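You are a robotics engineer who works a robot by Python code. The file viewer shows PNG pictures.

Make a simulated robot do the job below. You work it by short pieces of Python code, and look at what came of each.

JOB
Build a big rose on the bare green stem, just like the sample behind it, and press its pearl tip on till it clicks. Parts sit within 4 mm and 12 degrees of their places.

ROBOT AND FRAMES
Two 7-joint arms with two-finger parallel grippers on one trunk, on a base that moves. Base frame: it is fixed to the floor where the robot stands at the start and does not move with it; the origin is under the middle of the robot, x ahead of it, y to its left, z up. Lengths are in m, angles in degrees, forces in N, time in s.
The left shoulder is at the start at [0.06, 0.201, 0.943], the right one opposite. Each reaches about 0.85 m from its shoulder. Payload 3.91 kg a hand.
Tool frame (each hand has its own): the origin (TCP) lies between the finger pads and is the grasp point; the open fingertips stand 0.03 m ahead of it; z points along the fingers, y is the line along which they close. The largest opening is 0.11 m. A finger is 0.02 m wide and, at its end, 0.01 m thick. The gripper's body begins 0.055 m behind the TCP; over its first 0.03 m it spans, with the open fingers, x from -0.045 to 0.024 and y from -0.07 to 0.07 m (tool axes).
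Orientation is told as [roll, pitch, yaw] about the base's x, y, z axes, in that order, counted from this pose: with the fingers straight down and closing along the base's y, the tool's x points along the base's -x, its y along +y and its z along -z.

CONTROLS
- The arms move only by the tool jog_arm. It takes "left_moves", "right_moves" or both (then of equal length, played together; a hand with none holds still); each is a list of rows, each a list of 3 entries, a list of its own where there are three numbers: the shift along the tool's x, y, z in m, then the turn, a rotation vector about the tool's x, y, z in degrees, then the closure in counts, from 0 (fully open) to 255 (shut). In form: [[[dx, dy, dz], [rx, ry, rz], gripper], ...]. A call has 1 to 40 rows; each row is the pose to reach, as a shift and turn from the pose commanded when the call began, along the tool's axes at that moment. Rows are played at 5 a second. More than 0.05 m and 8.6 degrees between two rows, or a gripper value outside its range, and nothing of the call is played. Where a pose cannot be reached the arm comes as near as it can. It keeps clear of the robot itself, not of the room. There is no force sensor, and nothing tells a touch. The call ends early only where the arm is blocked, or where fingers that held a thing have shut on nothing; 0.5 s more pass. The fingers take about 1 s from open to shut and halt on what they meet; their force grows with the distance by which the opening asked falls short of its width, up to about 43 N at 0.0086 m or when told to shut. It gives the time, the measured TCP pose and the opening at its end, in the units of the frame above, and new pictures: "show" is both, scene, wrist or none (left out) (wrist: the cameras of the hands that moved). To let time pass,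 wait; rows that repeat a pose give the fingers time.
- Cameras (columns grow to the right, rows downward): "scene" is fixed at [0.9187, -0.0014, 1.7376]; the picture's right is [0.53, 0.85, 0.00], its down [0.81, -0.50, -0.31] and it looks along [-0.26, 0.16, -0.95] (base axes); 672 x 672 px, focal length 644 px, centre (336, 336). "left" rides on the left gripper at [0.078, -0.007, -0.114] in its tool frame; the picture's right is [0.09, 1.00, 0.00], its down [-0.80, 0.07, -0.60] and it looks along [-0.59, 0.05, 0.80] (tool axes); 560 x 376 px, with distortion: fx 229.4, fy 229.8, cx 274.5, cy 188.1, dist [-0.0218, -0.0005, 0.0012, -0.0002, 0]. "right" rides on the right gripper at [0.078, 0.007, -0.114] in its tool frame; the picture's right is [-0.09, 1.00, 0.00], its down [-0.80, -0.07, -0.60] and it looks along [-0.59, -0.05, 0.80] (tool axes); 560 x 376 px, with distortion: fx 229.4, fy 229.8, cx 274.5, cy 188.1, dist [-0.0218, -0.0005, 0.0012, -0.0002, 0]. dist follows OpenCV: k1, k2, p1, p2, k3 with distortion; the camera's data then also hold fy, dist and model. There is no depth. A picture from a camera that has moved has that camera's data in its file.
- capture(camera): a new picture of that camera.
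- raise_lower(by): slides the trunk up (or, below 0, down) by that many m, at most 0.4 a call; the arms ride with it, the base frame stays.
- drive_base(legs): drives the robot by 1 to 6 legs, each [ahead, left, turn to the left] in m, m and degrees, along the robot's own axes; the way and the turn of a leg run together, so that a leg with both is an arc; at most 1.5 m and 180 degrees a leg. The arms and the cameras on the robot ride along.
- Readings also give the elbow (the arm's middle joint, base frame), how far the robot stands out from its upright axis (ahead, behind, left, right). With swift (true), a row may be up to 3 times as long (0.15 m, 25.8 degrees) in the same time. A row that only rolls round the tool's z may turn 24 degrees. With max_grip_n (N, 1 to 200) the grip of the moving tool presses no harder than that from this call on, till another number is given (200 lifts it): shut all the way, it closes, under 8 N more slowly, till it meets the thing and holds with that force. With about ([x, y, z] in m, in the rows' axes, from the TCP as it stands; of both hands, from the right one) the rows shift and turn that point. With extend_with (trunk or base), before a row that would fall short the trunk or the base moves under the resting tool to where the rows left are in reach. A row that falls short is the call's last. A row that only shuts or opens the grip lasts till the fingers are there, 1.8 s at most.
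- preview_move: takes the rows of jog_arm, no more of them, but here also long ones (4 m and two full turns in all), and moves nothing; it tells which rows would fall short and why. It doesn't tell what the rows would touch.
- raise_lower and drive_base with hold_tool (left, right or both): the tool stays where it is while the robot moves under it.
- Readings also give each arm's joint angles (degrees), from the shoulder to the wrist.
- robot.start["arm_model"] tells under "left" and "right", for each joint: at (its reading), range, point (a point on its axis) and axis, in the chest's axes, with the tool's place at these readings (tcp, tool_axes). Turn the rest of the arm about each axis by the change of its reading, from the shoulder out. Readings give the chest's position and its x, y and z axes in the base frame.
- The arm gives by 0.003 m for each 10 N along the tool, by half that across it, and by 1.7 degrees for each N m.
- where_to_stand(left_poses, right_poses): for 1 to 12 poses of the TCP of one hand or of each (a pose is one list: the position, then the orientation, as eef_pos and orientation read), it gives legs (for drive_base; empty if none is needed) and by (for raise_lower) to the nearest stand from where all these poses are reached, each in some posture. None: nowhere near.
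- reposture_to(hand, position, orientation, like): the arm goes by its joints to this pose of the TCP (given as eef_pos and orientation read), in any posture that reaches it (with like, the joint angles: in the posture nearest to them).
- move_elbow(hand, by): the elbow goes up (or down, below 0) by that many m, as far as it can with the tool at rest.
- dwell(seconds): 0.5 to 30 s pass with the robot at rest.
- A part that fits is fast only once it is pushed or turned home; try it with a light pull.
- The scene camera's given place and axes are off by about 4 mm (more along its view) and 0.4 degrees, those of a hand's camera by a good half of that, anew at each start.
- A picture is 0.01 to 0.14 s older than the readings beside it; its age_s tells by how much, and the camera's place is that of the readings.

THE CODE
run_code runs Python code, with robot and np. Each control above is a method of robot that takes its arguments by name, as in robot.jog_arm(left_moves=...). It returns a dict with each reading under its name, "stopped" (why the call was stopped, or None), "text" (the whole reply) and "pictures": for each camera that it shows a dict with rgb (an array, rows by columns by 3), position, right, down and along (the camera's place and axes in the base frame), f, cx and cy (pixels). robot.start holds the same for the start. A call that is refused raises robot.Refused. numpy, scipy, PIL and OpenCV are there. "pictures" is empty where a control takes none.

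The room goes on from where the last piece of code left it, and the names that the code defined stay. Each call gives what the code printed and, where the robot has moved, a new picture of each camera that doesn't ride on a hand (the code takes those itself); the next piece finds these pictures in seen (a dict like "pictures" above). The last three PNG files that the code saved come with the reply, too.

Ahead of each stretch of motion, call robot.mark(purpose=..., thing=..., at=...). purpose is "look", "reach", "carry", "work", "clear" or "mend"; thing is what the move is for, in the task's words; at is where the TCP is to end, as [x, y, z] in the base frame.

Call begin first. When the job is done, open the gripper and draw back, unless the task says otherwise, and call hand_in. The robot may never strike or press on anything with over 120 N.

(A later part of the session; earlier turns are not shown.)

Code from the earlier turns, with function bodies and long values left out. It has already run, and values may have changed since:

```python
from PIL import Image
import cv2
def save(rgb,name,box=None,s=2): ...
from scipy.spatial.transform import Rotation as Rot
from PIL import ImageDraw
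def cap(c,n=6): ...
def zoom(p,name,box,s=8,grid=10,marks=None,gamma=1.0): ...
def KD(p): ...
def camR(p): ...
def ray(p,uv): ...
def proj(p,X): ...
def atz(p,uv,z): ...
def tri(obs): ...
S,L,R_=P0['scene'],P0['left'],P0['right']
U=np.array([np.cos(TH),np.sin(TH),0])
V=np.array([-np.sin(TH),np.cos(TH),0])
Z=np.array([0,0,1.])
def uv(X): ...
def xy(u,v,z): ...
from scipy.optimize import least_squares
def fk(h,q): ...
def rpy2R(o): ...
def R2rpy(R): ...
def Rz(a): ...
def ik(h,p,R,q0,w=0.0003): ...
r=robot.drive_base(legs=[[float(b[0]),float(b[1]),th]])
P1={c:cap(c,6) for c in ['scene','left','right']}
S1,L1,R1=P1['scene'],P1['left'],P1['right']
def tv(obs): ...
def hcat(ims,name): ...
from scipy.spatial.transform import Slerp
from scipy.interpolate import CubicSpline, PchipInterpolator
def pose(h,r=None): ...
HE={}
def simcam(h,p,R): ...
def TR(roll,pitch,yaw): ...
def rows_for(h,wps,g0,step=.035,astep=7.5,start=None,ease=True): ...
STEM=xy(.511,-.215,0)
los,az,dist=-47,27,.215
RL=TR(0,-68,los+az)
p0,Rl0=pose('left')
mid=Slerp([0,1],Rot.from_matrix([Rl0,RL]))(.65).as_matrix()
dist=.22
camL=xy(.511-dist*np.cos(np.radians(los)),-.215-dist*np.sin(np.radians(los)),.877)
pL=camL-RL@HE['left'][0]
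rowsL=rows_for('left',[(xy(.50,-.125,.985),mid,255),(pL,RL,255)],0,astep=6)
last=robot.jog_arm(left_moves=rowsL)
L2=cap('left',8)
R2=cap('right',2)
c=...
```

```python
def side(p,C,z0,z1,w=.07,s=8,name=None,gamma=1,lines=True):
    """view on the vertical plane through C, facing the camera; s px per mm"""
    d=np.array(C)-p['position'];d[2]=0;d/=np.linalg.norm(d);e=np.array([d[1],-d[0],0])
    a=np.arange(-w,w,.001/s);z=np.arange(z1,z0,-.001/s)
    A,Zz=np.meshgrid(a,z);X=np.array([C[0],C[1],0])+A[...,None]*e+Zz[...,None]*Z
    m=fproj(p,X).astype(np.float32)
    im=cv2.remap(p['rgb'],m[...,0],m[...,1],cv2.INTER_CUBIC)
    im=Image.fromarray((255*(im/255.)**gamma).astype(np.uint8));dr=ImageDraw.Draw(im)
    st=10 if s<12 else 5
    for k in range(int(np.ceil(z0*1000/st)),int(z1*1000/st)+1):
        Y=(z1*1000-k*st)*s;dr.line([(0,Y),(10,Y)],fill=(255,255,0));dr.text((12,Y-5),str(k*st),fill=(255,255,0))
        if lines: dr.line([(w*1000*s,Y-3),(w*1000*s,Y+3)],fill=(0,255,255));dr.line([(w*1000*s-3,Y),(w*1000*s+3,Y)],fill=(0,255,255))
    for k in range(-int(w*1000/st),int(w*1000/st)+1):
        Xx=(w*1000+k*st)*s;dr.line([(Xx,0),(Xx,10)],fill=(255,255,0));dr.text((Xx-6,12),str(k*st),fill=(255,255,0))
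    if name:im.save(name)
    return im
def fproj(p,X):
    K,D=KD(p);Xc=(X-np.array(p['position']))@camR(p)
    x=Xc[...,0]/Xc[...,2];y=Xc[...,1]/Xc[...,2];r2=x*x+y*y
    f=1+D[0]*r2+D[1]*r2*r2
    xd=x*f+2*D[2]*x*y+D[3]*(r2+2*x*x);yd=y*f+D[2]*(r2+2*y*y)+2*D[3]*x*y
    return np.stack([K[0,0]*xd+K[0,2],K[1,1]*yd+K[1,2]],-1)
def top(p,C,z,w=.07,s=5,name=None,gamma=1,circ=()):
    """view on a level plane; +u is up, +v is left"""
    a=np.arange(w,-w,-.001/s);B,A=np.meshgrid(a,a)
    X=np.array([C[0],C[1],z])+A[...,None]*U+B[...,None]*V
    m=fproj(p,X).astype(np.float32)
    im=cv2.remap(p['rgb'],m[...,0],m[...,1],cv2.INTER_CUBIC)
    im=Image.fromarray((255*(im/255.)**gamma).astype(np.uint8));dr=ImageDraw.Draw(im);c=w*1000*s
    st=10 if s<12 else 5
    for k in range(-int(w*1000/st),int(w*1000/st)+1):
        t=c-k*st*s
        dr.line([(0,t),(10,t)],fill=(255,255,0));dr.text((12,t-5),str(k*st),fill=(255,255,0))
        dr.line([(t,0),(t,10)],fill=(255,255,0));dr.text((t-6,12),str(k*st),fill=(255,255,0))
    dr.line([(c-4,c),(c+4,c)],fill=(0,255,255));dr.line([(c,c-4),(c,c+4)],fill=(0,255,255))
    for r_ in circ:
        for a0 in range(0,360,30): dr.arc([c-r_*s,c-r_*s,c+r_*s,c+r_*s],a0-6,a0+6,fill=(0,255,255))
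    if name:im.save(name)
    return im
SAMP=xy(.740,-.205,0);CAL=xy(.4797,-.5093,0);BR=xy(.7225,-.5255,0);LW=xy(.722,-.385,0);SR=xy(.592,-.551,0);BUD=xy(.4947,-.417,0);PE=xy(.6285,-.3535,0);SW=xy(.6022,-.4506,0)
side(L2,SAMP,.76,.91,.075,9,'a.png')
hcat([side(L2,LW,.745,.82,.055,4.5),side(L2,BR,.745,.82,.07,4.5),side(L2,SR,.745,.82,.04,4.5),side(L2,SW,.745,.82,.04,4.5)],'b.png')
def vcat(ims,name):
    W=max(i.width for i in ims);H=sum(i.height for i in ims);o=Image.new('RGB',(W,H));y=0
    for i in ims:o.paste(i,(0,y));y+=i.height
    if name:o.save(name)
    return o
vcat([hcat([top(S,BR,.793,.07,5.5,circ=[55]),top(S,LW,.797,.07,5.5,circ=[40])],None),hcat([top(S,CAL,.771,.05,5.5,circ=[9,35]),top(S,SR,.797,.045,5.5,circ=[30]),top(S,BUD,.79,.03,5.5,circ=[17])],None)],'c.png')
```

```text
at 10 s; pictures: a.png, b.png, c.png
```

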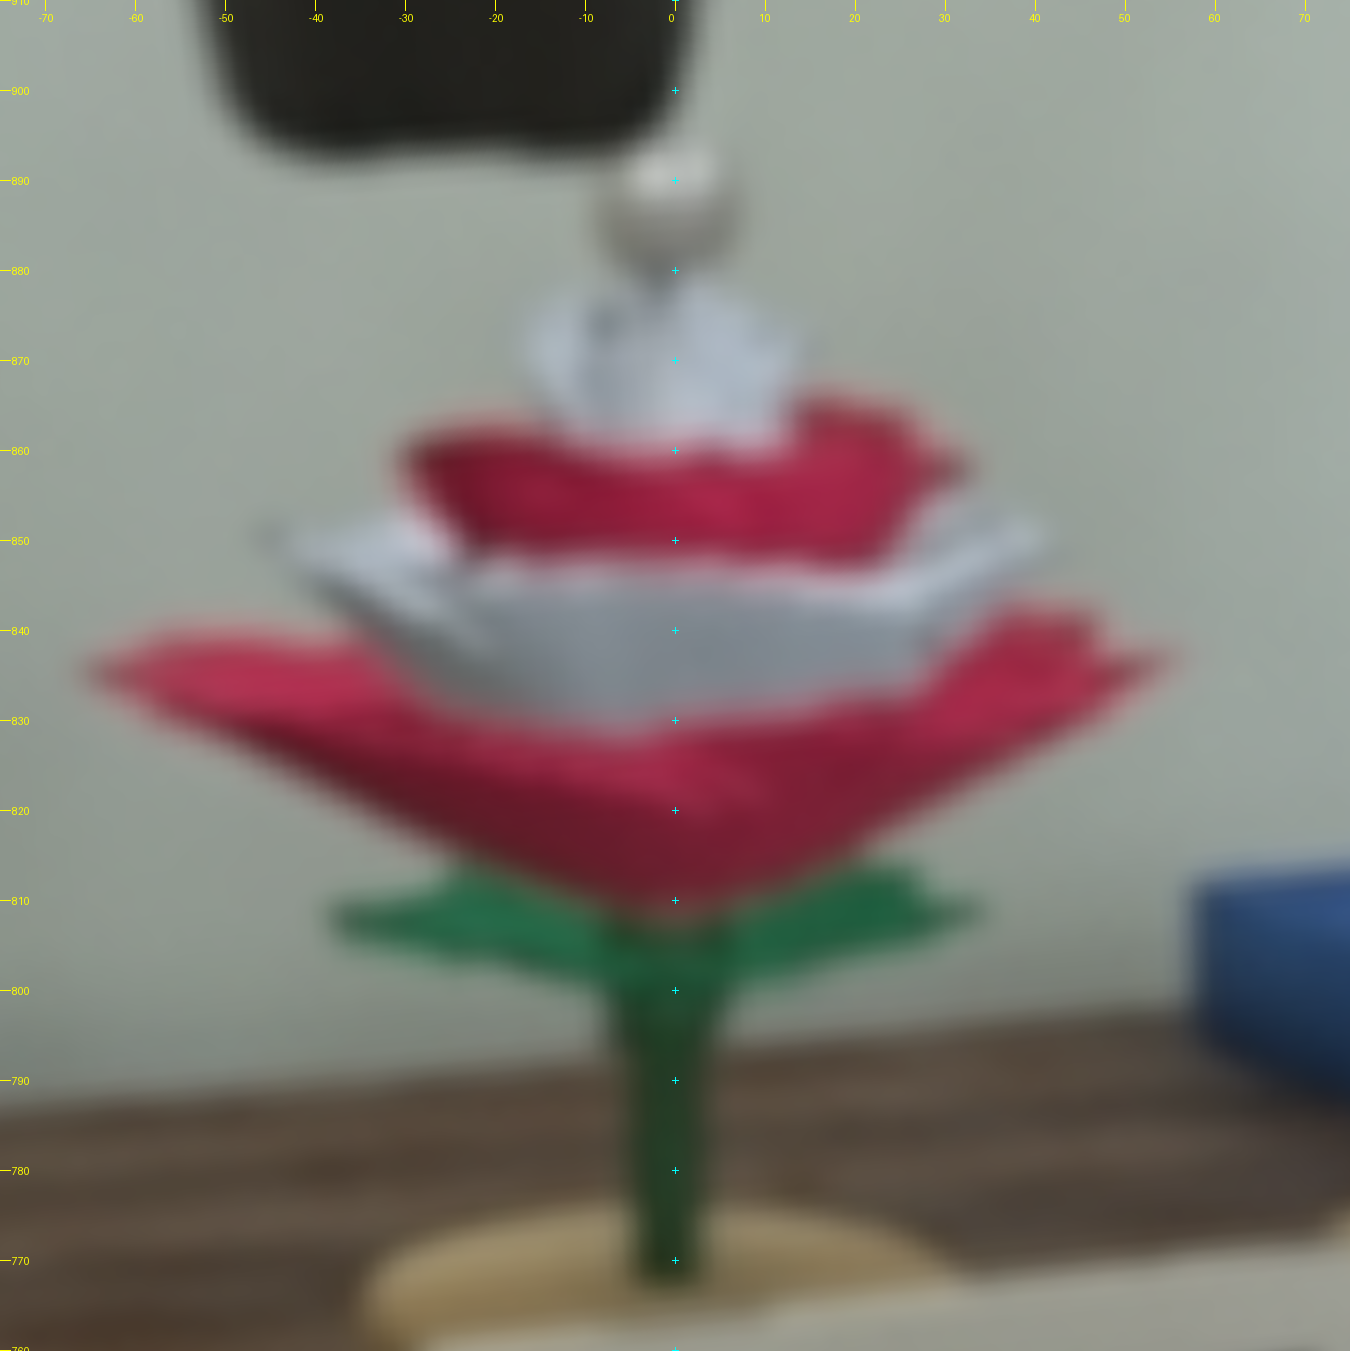

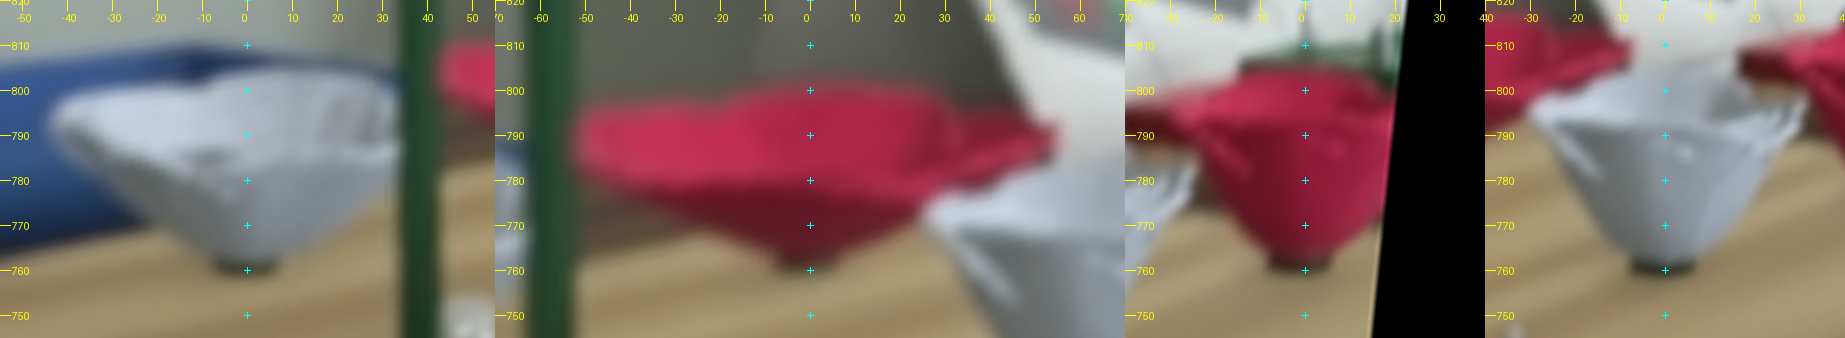

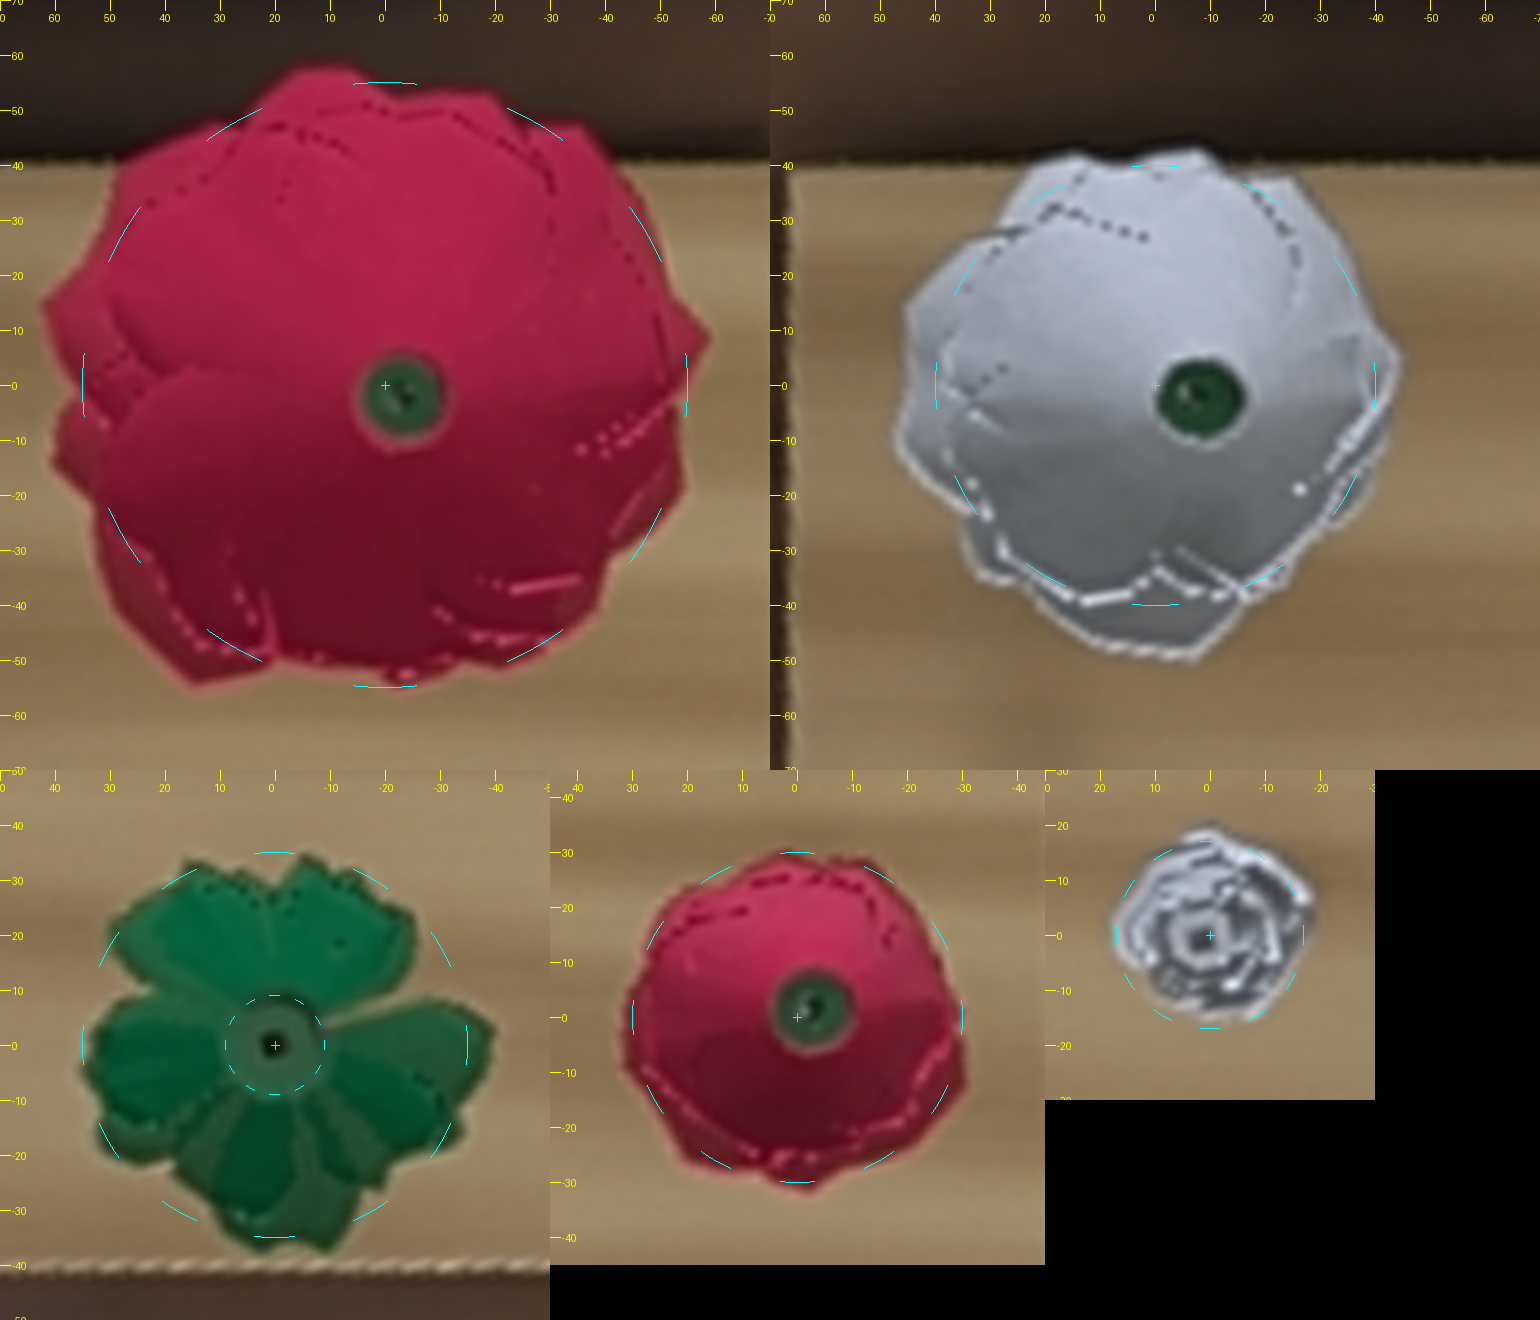

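```python
HE['right']=(np.array([.078,.007,-.114]),HE['right'][1])
LOG=[]   # (picture, measured pose, commanded pose)
LOG.append(dict(pic=R_,meas=pose('right',robot.start),cmd=None));LOG.append(dict(pic=R1,meas=pose('right',r),cmd=None))
def cnt(w): return int(round(255*(1-w/.11)))
CMD=[*pose('right'),0]
def go(wps,n=6,**kw):
    global last,CMD
    rk={k:kw.pop(k) for k in ['step','astep','ease'] if k in kw}
    rows=rows_for('right',wps,CMD[2],start=(CMD[0],CMD[1]),**rk)
    pv=robot.preview_move(right_moves=rows)['text']
    if 'every row is in reach' not in pv: print(pv);raise RuntimeError('not in reach')
    last=robot.jog_arm(right_moves=rows,**kw)
    CMD=[np.array(wps[-1][0]),wps[-1][1],wps[-1][2]]
    p,R=pose('right')
    print('rows',len(rows),'stopped',last['stopped'],'cmd',uv(CMD[0]),'err mm',(uv(p-CMD[0])*1000).round(1),'deg',uv(Rot.from_matrix(R@CMD[1].T).as_rotvec(degrees=True)).round(2),'w',last['right_gripper_width'],'q',last['right_joint angles'],'chest z',last['chest position'][2])
    if n:
        LOG.append(dict(pic=cap('right',n),left=cap('left',n),meas=(p,R),cmd=(CMD[0].copy(),CMD[1].copy()),w=last['right_gripper_width']));print('log',len(LOG)-1)
        return LOG[-1]
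G=np.array([-.003,0,.026])
RG=TR(0,30,-96)
tgt=CAL+Z*.800-RG@G
robot.mark(purpose='reach',thing='green calyx',at=(CAL+Z*.769-RG@G).tolist())
e=go([(tgt,RG,cnt(.095))])
zoom(e['pic'],'r.png',(0,0,560,240),2.5,grid=20)
zoom(e['pic'],'r2.png',(170,80,380,225),6.5,grid=10,gamma=.7)
c=simcam('right',np.zeros(3),np.eye(3))
m=proj(c,[[x,y,.03] for y in(-.055,.055) for x in (.01,-.01)]);print(m)
hcat([zoom(R1,None,(135,120,215,225),8,marks=m,gamma=.7),zoom(R1,None,(335,120,425,225),8,marks=m,gamma=.7)],'f.png')
```

```text
rows 14 stopped None cmd [ 0.4786 -0.5196  0.824 ] err mm [0.8 0.8 0.1] deg [-0.19  0.11  0.15] w 0.0959 q [1.9, 36.2, -6.3, 117.8, 30.4, 27.6, 61.6] chest z 1.0226
log 2
[[194.4015 149.9163]
 [202.1508 173.9889]
 [354.4218 137.2037]
 [351.1999 162.9775]]
at 14 s; pictures: scene, r.png, r2.png, f.png
```

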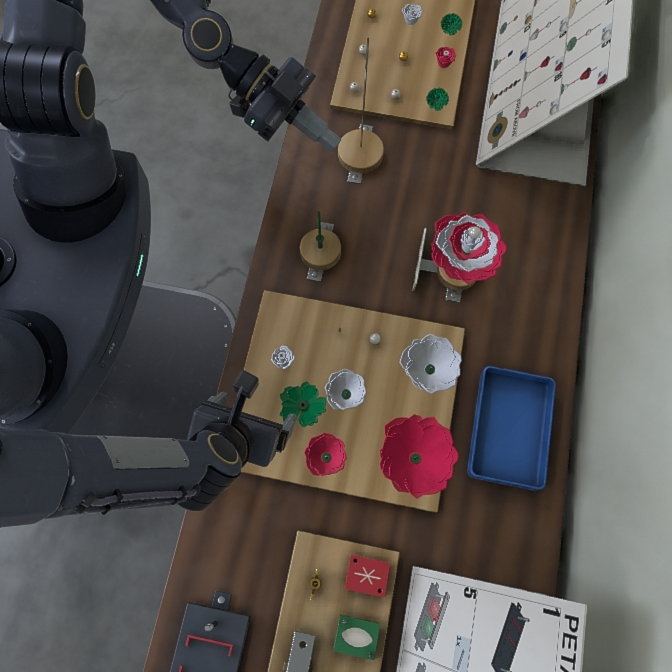

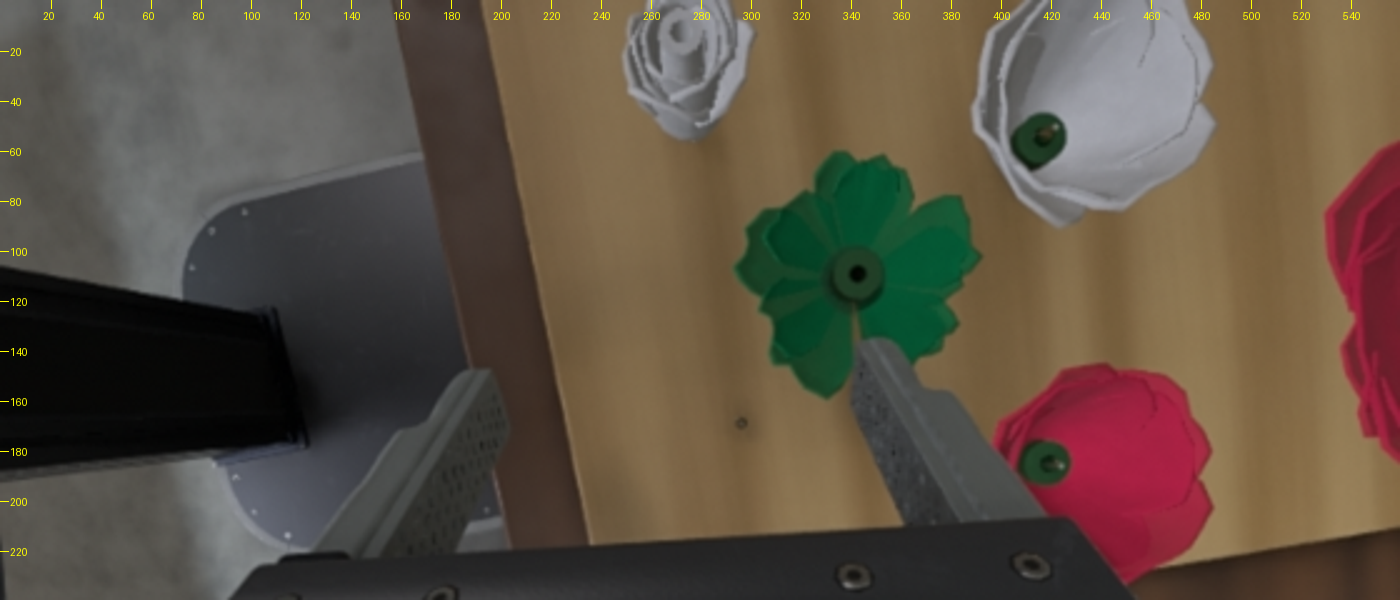

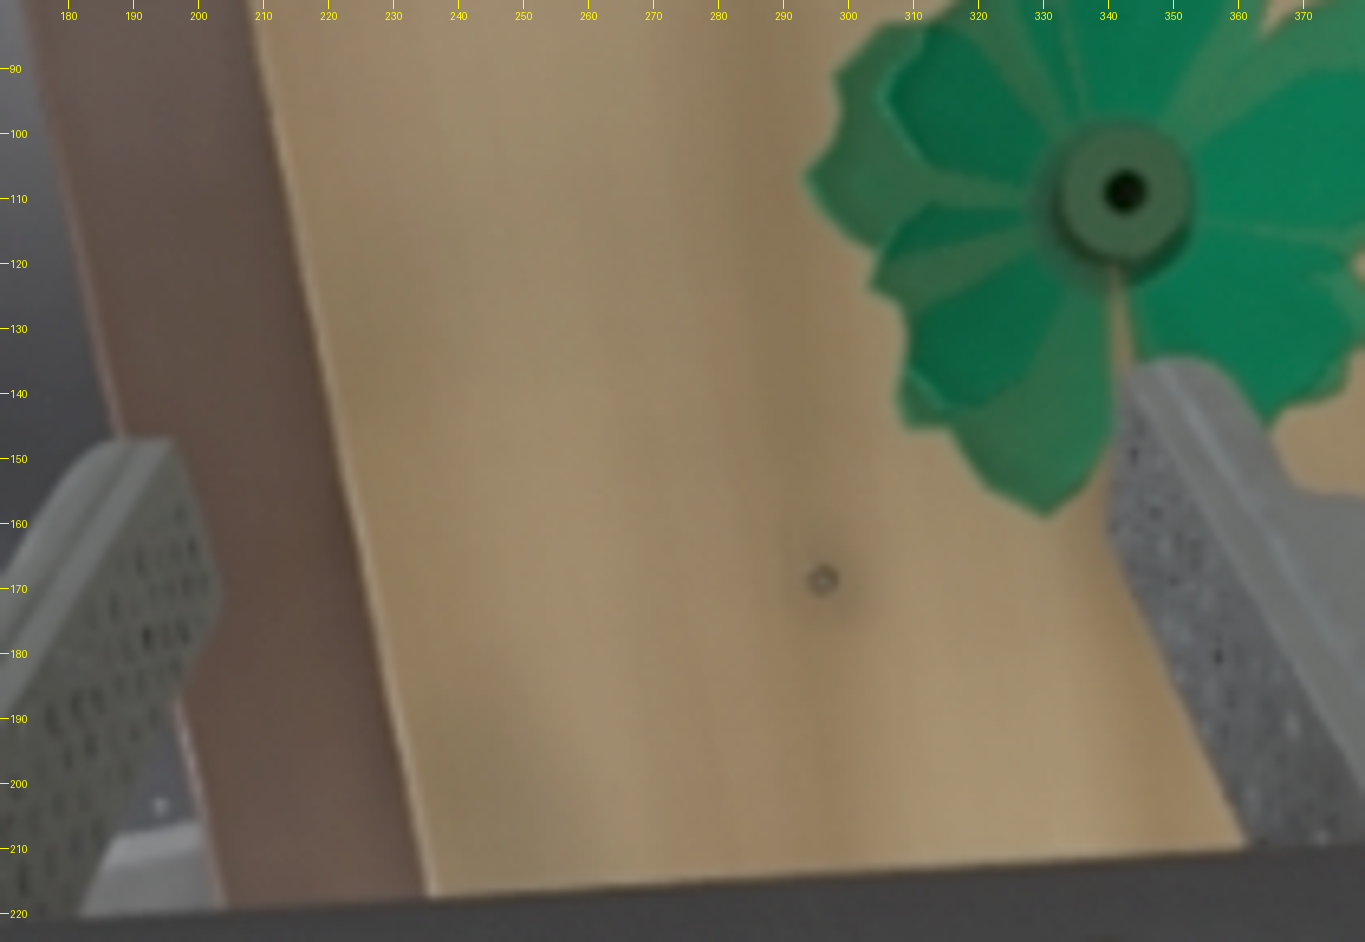

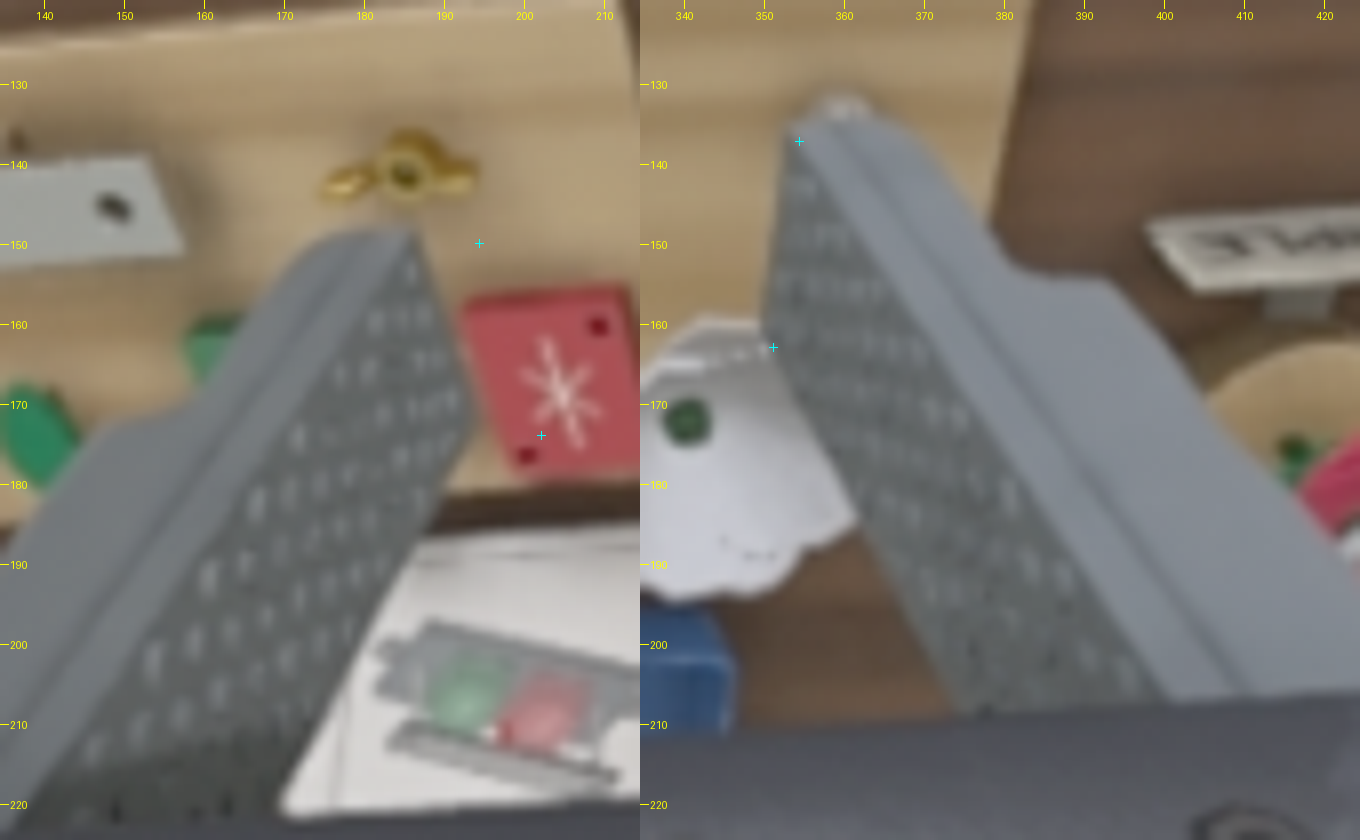

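```python
S3=cap('scene',6);R3=LOG[2]['pic']
zoom(R3,'a.png',(230,0,500,200),5.5,gamma=.8)
zoom(S3,'b.png',(240,320,400,490),8,gamma=.8)
zoom(L2,'c.png',(0,0,320,150),4.8,gamma=.8)
print(tv([(S3,(302,404)),(R3,(342.5,108.8))]))
```

```text
(array([ 0.54  , -0.4772,  0.769 ]), [1.9, 1.9])
at 14 s; pictures: a.png, b.png, c.png
```

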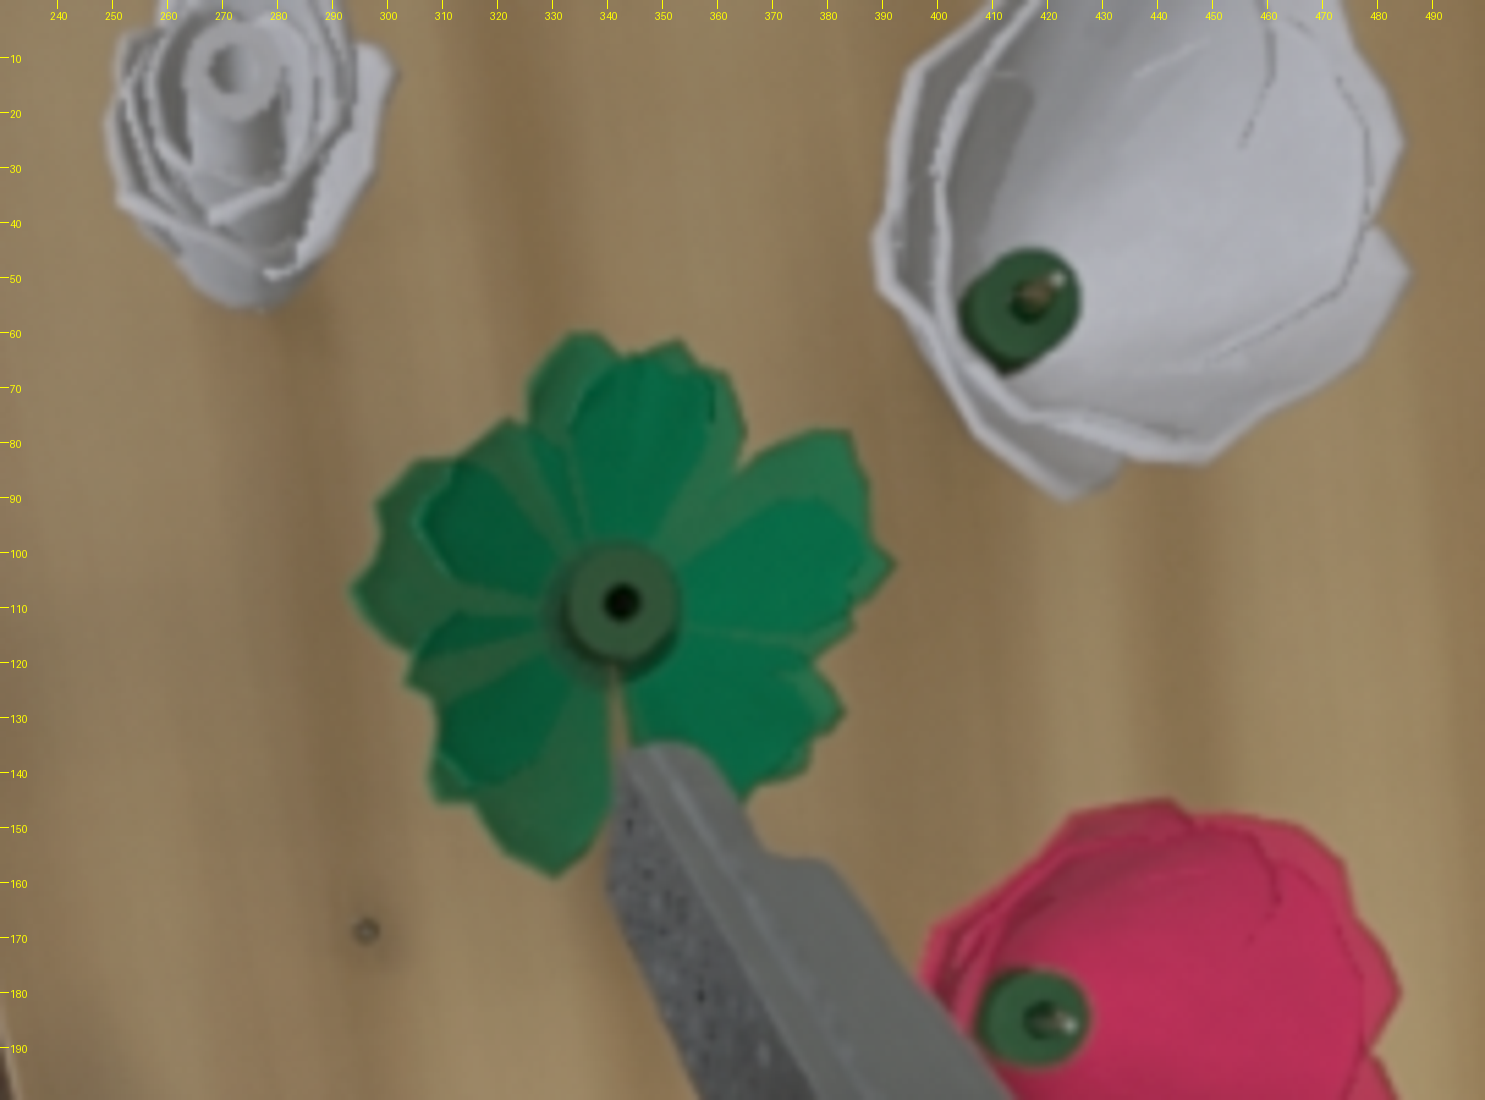

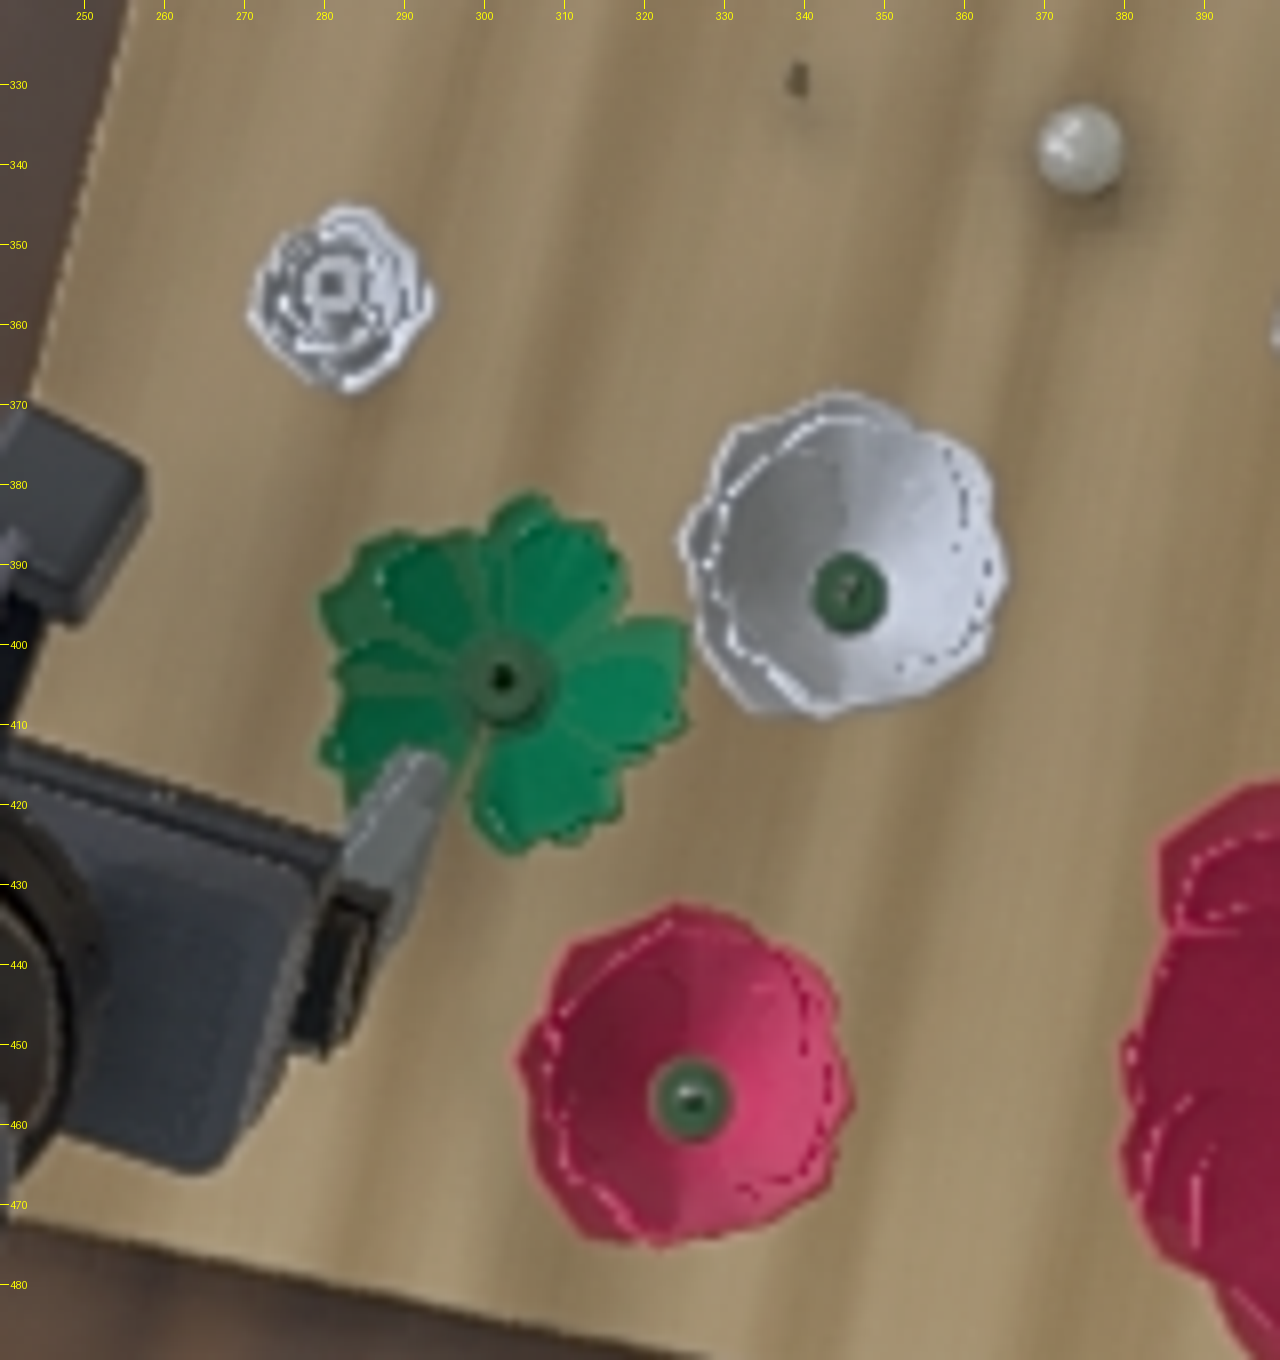

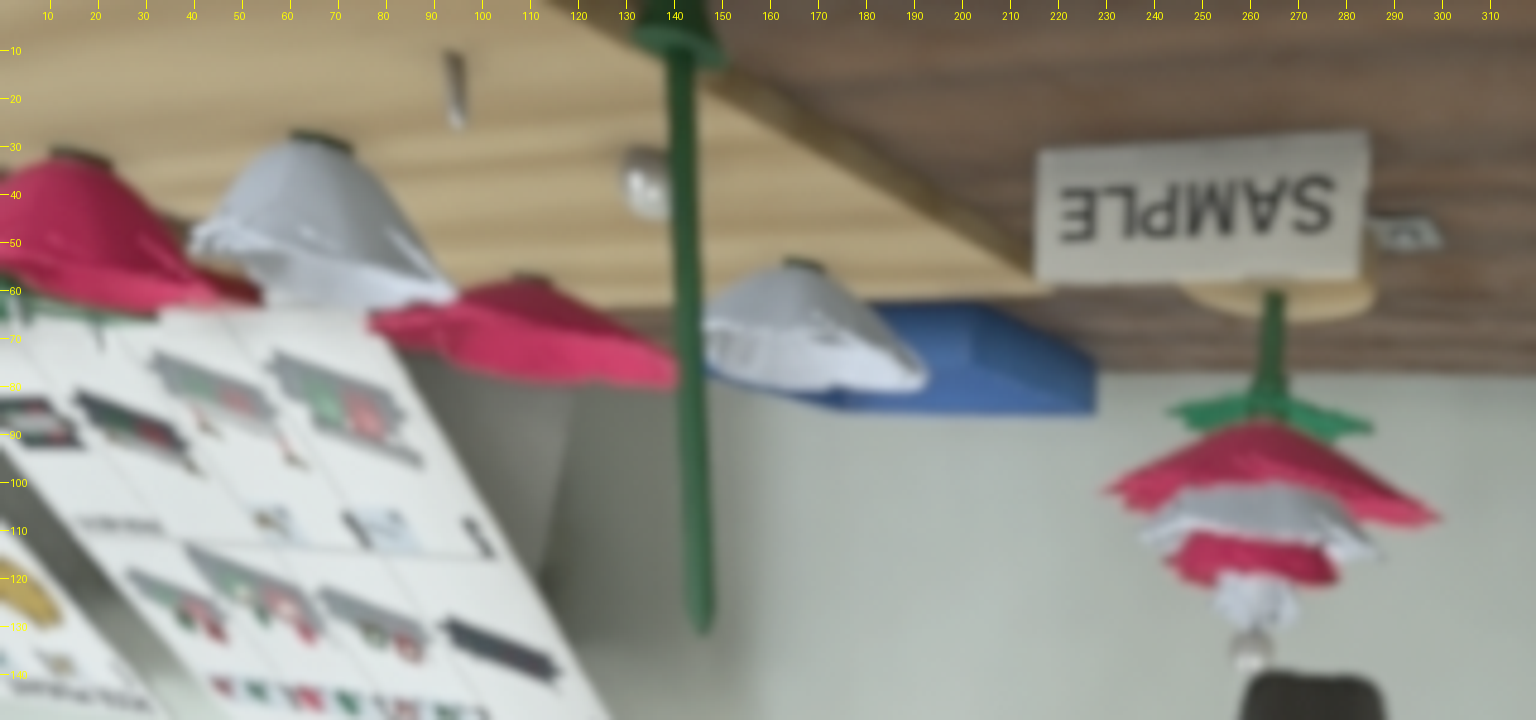

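```python
def orth(r_,d_,a_):
    u,s,vt=np.linalg.svd(np.array([r_,d_,a_]).T);return u@vt
# nominal mount rotation: mean over readings, mirrored
Ms=[l['meas'][1].T@camR(l['pic']) for l in LOG]
Fy=np.diag([1,-1,1.]);Fx=np.diag([-1,1,1.])
Ms+=[Fy@pose('left',rr)[1].T@camR(pp)@Fx for rr,pp in [(robot.start,L),(r,L1),(last,L2)]]
Mr=Rot.from_matrix(Ms).mean().as_matrix();print(Mr,[np.degrees(Rot.from_matrix(m@Mr.T).magnitude()).round(2) for m in Ms])
HE0={'right':(np.array([.078,.007,-.114]),Mr),'left':(np.array([.078,-.007,-.114]),Fy@Mr@Fx)}
def fuse(h,pic,meas,cmd=None):
    Rc=camR(pic)@HE0[h][1].T;pc=pic['position']-Rc@HE0[h][0]
    ps=[pc,meas[0]];Rs=[Rc,meas[1]]
    if cmd is not None: ps.append(cmd[0]);Rs.append(cmd[1])
    return np.mean(ps,0),Rot.from_matrix(Rs).mean().as_matrix()
VIEWS={'S':('scene',S,None),'L0':('left',L,fuse('left',L,pose('left',robot.start))),'L1':('left',L1,fuse('left',L1,pose('left',r))),
 'L2':('left',L2,fuse('left',L2,pose('left',last),(pL,RL))),
 'R0':('right',R_,fuse('right',R_,LOG[0]['meas'])),'R1':('right',R1,fuse('right',R1,LOG[1]['meas']))}
def addview(i): VIEWS['R%d'%i]=('right',LOG[i]['pic'],fuse('right',LOG[i]['pic'],LOG[i]['meas'],LOG[i]['cmd']))
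addview(2)
OBS={'c1':{'S':(263.7,289.8),'L0':(138.5,80),'R1':(401.5,23.5)},
'c2':{'S':(218.5,466),'L0':(55,201),'R1':(230.5,38.7)},
'c3':{'S':(464,327.5),'R0':(494.5,214.3)},
'c4':{'S':(437,511.5),'R1':(254.7,191.3)},
'pearl':{'S':(374.5,338),'L0':(227.3,196.5),'R0':(449,201.3),'L1':(115,91.3)},
'pin':{'S':(339.2,329.3),'L0':(201.5,172.3),'R0':(436,185.6),'R1':(364.8,107.4),'L1':(106.7,50),'L2':(94.5,17.5)},
'collar':{'S':(319.4,237.7),'L0':(227,82),'R0':(506.8,125),'R1':(455,72.5),'L2':(141,9.8)},
'tip':{'S':(318.1,211.7),'R1':(494,84.2),'L0':(207.8,106.5),'L2':(145.8,129)},
'sbase':{'S':(319.8,246.2),'L0':(231,76.5),'R0':(492.5,118.3),'R1':(445,69.7)},
'screw':{'S':(314,273.5),'L0':(208.3,97.5),'R0':(461,132.5)},
'screw2':{'S':(325,226.5),'L0':(258,46),'R0':(511,94)},
'cal0':{'S':(259,414.8),'R1':(282,62.8),'L0':(96.3,193)},
'cal1':{'S':(302.4,404.3),'R2':(342.5,108.9)},
'br':{'S':(414.8,458),'R1':(281.4,176),'L1':(36.5,137.5)},
'lw':{'S':(429.5,368.5),'R1':(340.3,172.2),'L1':(114.5,143)},
'sr':{'S':(325.8,457),'R1':(265.2,124.8),'R2':(419,184.7)},
'sw':{'S':(345.6,393.4),'R1':(313.9,125.8),'R2':(417,53.8)},
'bud':{'S':(281,355.2),'R2':(272,12)},
'sampbase':{'R0':(543,184.5),'L2':(265,61)},
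'samppearl':{'S':(474.3,232),'R1':(447.5,208.7),'L1':(198,199.5),'L2':(260.2,135.5)},
}
FING=[((186.3,148.2),1,-1,.1099),((194,172.3),-1,-1,.1099),((352.7,135.3),1,1,.1099),((349.7,161.3),-1,1,.1099),((195.8,147.2),1,-1,.0959),((203.5,171.7),-1,-1,.0959),((342,136),1,1,.0959),((339.7,162),-1,1,.0959)]
def mk(pic,pos,M):
    c=dict(pic);c.update(position=pos,right=M[:,0],down=M[:,1],along=M[:,2]);return c
def rv(x): return Rot.from_rotvec(np.radians(x)).as_matrix()
def BA(verbose=True):
    global CAMS,PTS,HE,TOOL,TIPZ
    vn=[v for v in VIEWS if v!='S'];pn=list(OBS)
    def unpack(x):
        he={h:(HE0[h][0]+HE0[h][1]@x[6+6*i:9+6*i]/1000,HE0[h][1]@rv(x[9+6*i:12+6*i])) for i,h in enumerate(['left','right'])}
        cams={'S':mk(S,S['position']+camR(S)@x[:3]/1000,camR(S)@rv(x[3:6]))};tl={}
        for i,v in enumerate(vn):
            h,pic,(p,R)=VIEWS[v];d=x[20+6*i:26+6*i];p=p+d[:3]/1000;R=rv(d[3:])@R;tl[v]=(p,R)
            cams[v]=mk(pic,p+R@he[h][0],R@he[h][1])
        return he,cams,dict(zip(pn,x[20+6*len(vn):].reshape(-1,3)/1000)),tl
    def f(x,rep=False):
        he,cams,pts,_=unpack(x);res=[]
        for v,c in cams.items():
            ns=[n for n in pn if v in OBS[n]]
            if not ns: continue
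            d=fproj(c,np.array([pts[n] for n in ns]))-np.array([OBS[n][v] for n in ns]);res.append(d.ravel()/.45)
            if rep: print(v,{n:tuple(map(float,k.round(1))) for n,k in zip(ns,d) if abs(k).max()>.7})
        c=mk(R1,*he['right'])
        d=fproj(c,np.array([[sx*x[19]/1000,sy*w/2,x[18]/1000] for _,sx,sy,w in FING]))-np.array([k[0] for k in FING]);res.append(d.ravel()/.7)
        res+=[x[:6]/[3,3,6,.3,.3,.3],x[6:12]/[1.6,1.6,3.2,.17,.17,.17],x[12:18]/[1.6,1.6,3.2,.17,.17,.17],[(x[18]-30)/3,(x[19]-10)/1.5],(x[20:20+6*len(vn)].reshape(-1,6)/[.6,.6,.6,.1,.1,.1]).ravel()]
        return np.concatenate(res)
    x0=np.r_[np.zeros(18),30,10,np.zeros(6*len(vn)),np.concatenate([tri([(VIEWS[v][1],o) for v,o in OBS[n].items()])[0]*1000 for n in pn])]
    s=least_squares(f,x0,loss='soft_l1',f_scale=2)
    HE,CAMS,PTS,TOOL=unpack(s.x);TIPZ=s.x[18]
    if verbose:
        f(s.x,True);sd=np.sqrt(np.diag(np.linalg.inv(s.jac.T@s.jac)))
        print('scene',s.x[:6].round(2),'\nleft',s.x[6:12].round(2),'\nright',s.x[12:18].round(2),sd[12:18].round(2),'\nfinger',s.x[18:20],sd[18:20],'cost',s.cost)
        for n in pn: print(n,uv(PTS[n]))
BA()
```

```text
[[-0.0878 -0.8004 -0.593 ]
 [ 0.9961 -0.0708 -0.0519]
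 [-0.0004 -0.5953  0.8035]] [np.float64(0.26), np.float64(0.17), np.float64(0.04), np.float64(0.14), np.float64(0.18), np.float64(0.15)]
S {'screw': (-0.7, 0.0)}
L0 {}
L1 {'samppearl': (0.2, 1.6)}
L2 {}
R0 {}
R1 {'samppearl': (-1.0, -0.4)}
R2 {}
scene [-0.02 -1.47  3.94 -0.04  0.05 -0.28] 
left [ 1.05  3.06 -1.59  0.01  0.05  0.1 ] 
right [ 2.88  0.82  5.86  0.08  0.19 -0.21] [0.43 0.85 1.07 0.12 0.12 0.11] 
finger [28.6493  9.6047] [1.3277 0.1868] cost 27.040060949987783
c1 [ 0.4379 -0.3053  0.7603]
c2 [ 0.4397 -0.5934  0.7626]
c3 [ 0.7655 -0.3032  0.7619]
c4 [ 0.7682 -0.5917  0.7611]
pearl [ 0.6295 -0.3525  0.7716]
pin [ 0.5726 -0.349   0.7687]
collar [ 0.512  -0.2143  0.7993]
tip [ 0.5119 -0.2146  0.8866]
sbase [ 0.5119 -0.2145  0.7703]
screw [ 0.5099 -0.2586  0.7553]
screw2 [ 0.5106 -0.1702  0.7531]
cal0 [ 0.4819 -0.508   0.7722]
cal1 [ 0.5417 -0.4784  0.7677]
br [ 0.7229 -0.5228  0.7679]
lw [ 0.7221 -0.3829  0.768 ]
sr [ 0.5935 -0.5484  0.7685]
sw [ 0.6027 -0.4484  0.7699]
bud [ 0.4976 -0.4191  0.8048]
sampbase [ 0.7441 -0.2034  0.7705]
samppearl [ 0.7402 -0.2022  0.8903]
at 14 s; pictures: none, as the robot has not moved
```

```python
CAL=PTS['cal1'].copy()
S3c=mk(S3,CAMS['S']['position'],camR(CAMS['S']))
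def foot(im,C,p,R,wd,z,w,s,col):
    dr=ImageDraw.Draw(im)
    for sg in(-1,1):
        pts=[]
        for x,t in [(-.01,0),(.01,0),(.01,1),(-.01,1)]:
            a=p+R@np.array([x,sg*wd/2,0]);k=min((z-a[2])/R[2,2],.03)
            th=.010 if k>.005 else .015
            X=uv(a+R[:,2]*k+R[:,1]*sg*th*t-C)
            pts.append(((w-X[1])*1000*s,(w-X[0])*1000*s))
        dr.polygon(pts,outline=col)
RG=TR(0,20,-104);G=np.array([-.000,0,.0265])
pg=np.array([CAL[0],CAL[1],.769])-RG@G
print('lowest corner',(pg+RG@np.array([-.01,0,.03]))[2])
a=top(CAMS['R2'],CAL,.768,.06,6,gamma=.7,circ=[9,30,35]);foot(a,CAL,pg,RG,.085,.768,.06,6,(255,255,255))
b=top(S3c,CAL,.796,.09,4);foot(b,CAL,pg,RG,.085,.796,.09,4,(0,0,255));foot(b,CAL,pg,RG,.085,.765,.09,4,(255,255,255))
hcat([a,b],'a.png')
# rotation of the calyx
def gmask(im):
    a=np.asarray(im).astype(float);return np.clip((a[...,1]-a[...,0])/30+.5,0,1)
m0=gmask(top(CAMS['S'],PTS['cal0'],.769,.045,4));m1=gmask(top(CAMS['R2'],CAL,.768,.045,4))
sc=[(np.abs(cv2.warpAffine(m0,cv2.getRotationMatrix2D((180,180),an,1),m0.shape[::-1])-m1)[30:,30:].mean(),an) for an in range(-60,60)]
print(min(sc))
```

```text
lowest corner 0.7622908743939927
(np.float64(0.07076859922616316), -27)
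at 14 s; pictures: a.png
```

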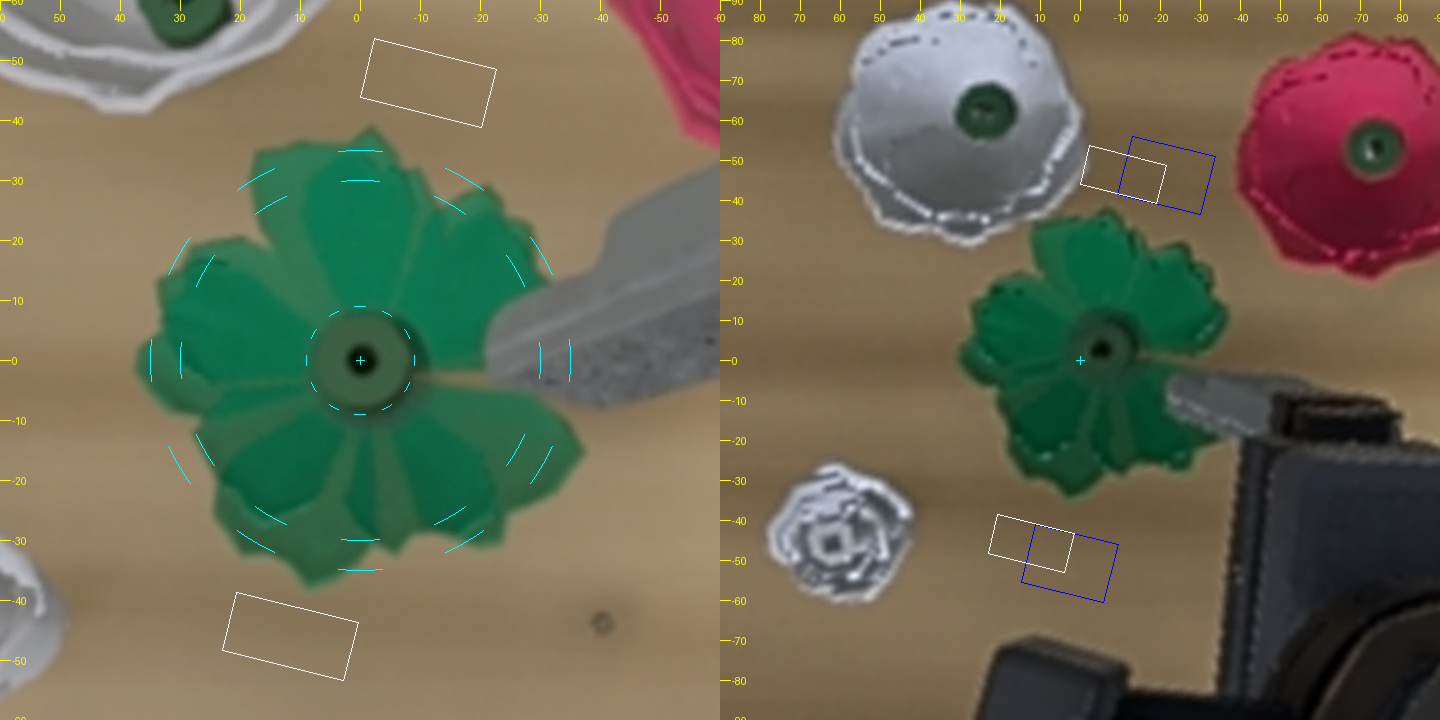

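```python
RG=TR(0,20,-100)
pg=np.array([CAL[0],CAL[1],.769])-RG@G
robot.mark(purpose='reach',thing='green calyx',at=pg.tolist())
pre=pg-RG[:,2]*.048
m_=(CMD[0]*.55+pre*.45);m_[2]=pre[2]+.002
e=go([(m_,TR(0,25,-98),cnt(.09)),(pre,RG,cnt(.086))],step=.02)
def rcam(i=-1):
    l=LOG[i];p,R=fuse('right',l['pic'],l['meas'],l['cmd']);return mk(l['pic'],p+R@HE['right'][0],R@HE['right'][1])
def lcam(i=-1): return mk(LOG[i]['left'],CAMS['L2']['position'],camR(CAMS['L2']))
c=rcam()
zoom(c,'a.png',(170,20,440,225),5.5,gamma=.8,marks=fproj(c,np.array([PTS[n] for n in ['cal1','sw','sr','bud']])))
```

```text
rows 4 stopped None cmd [ 0.5373 -0.5035  0.839 ] err mm [0.2 1.  0.7] deg [-0.28  0.14  0.03] w 0.0869 q [-16.9, 40.8, -19.4, 106.2, 22.2, 33.0, 83.7] chest z 1.0226
log 3
at 15 s; pictures: scene, a.png
```

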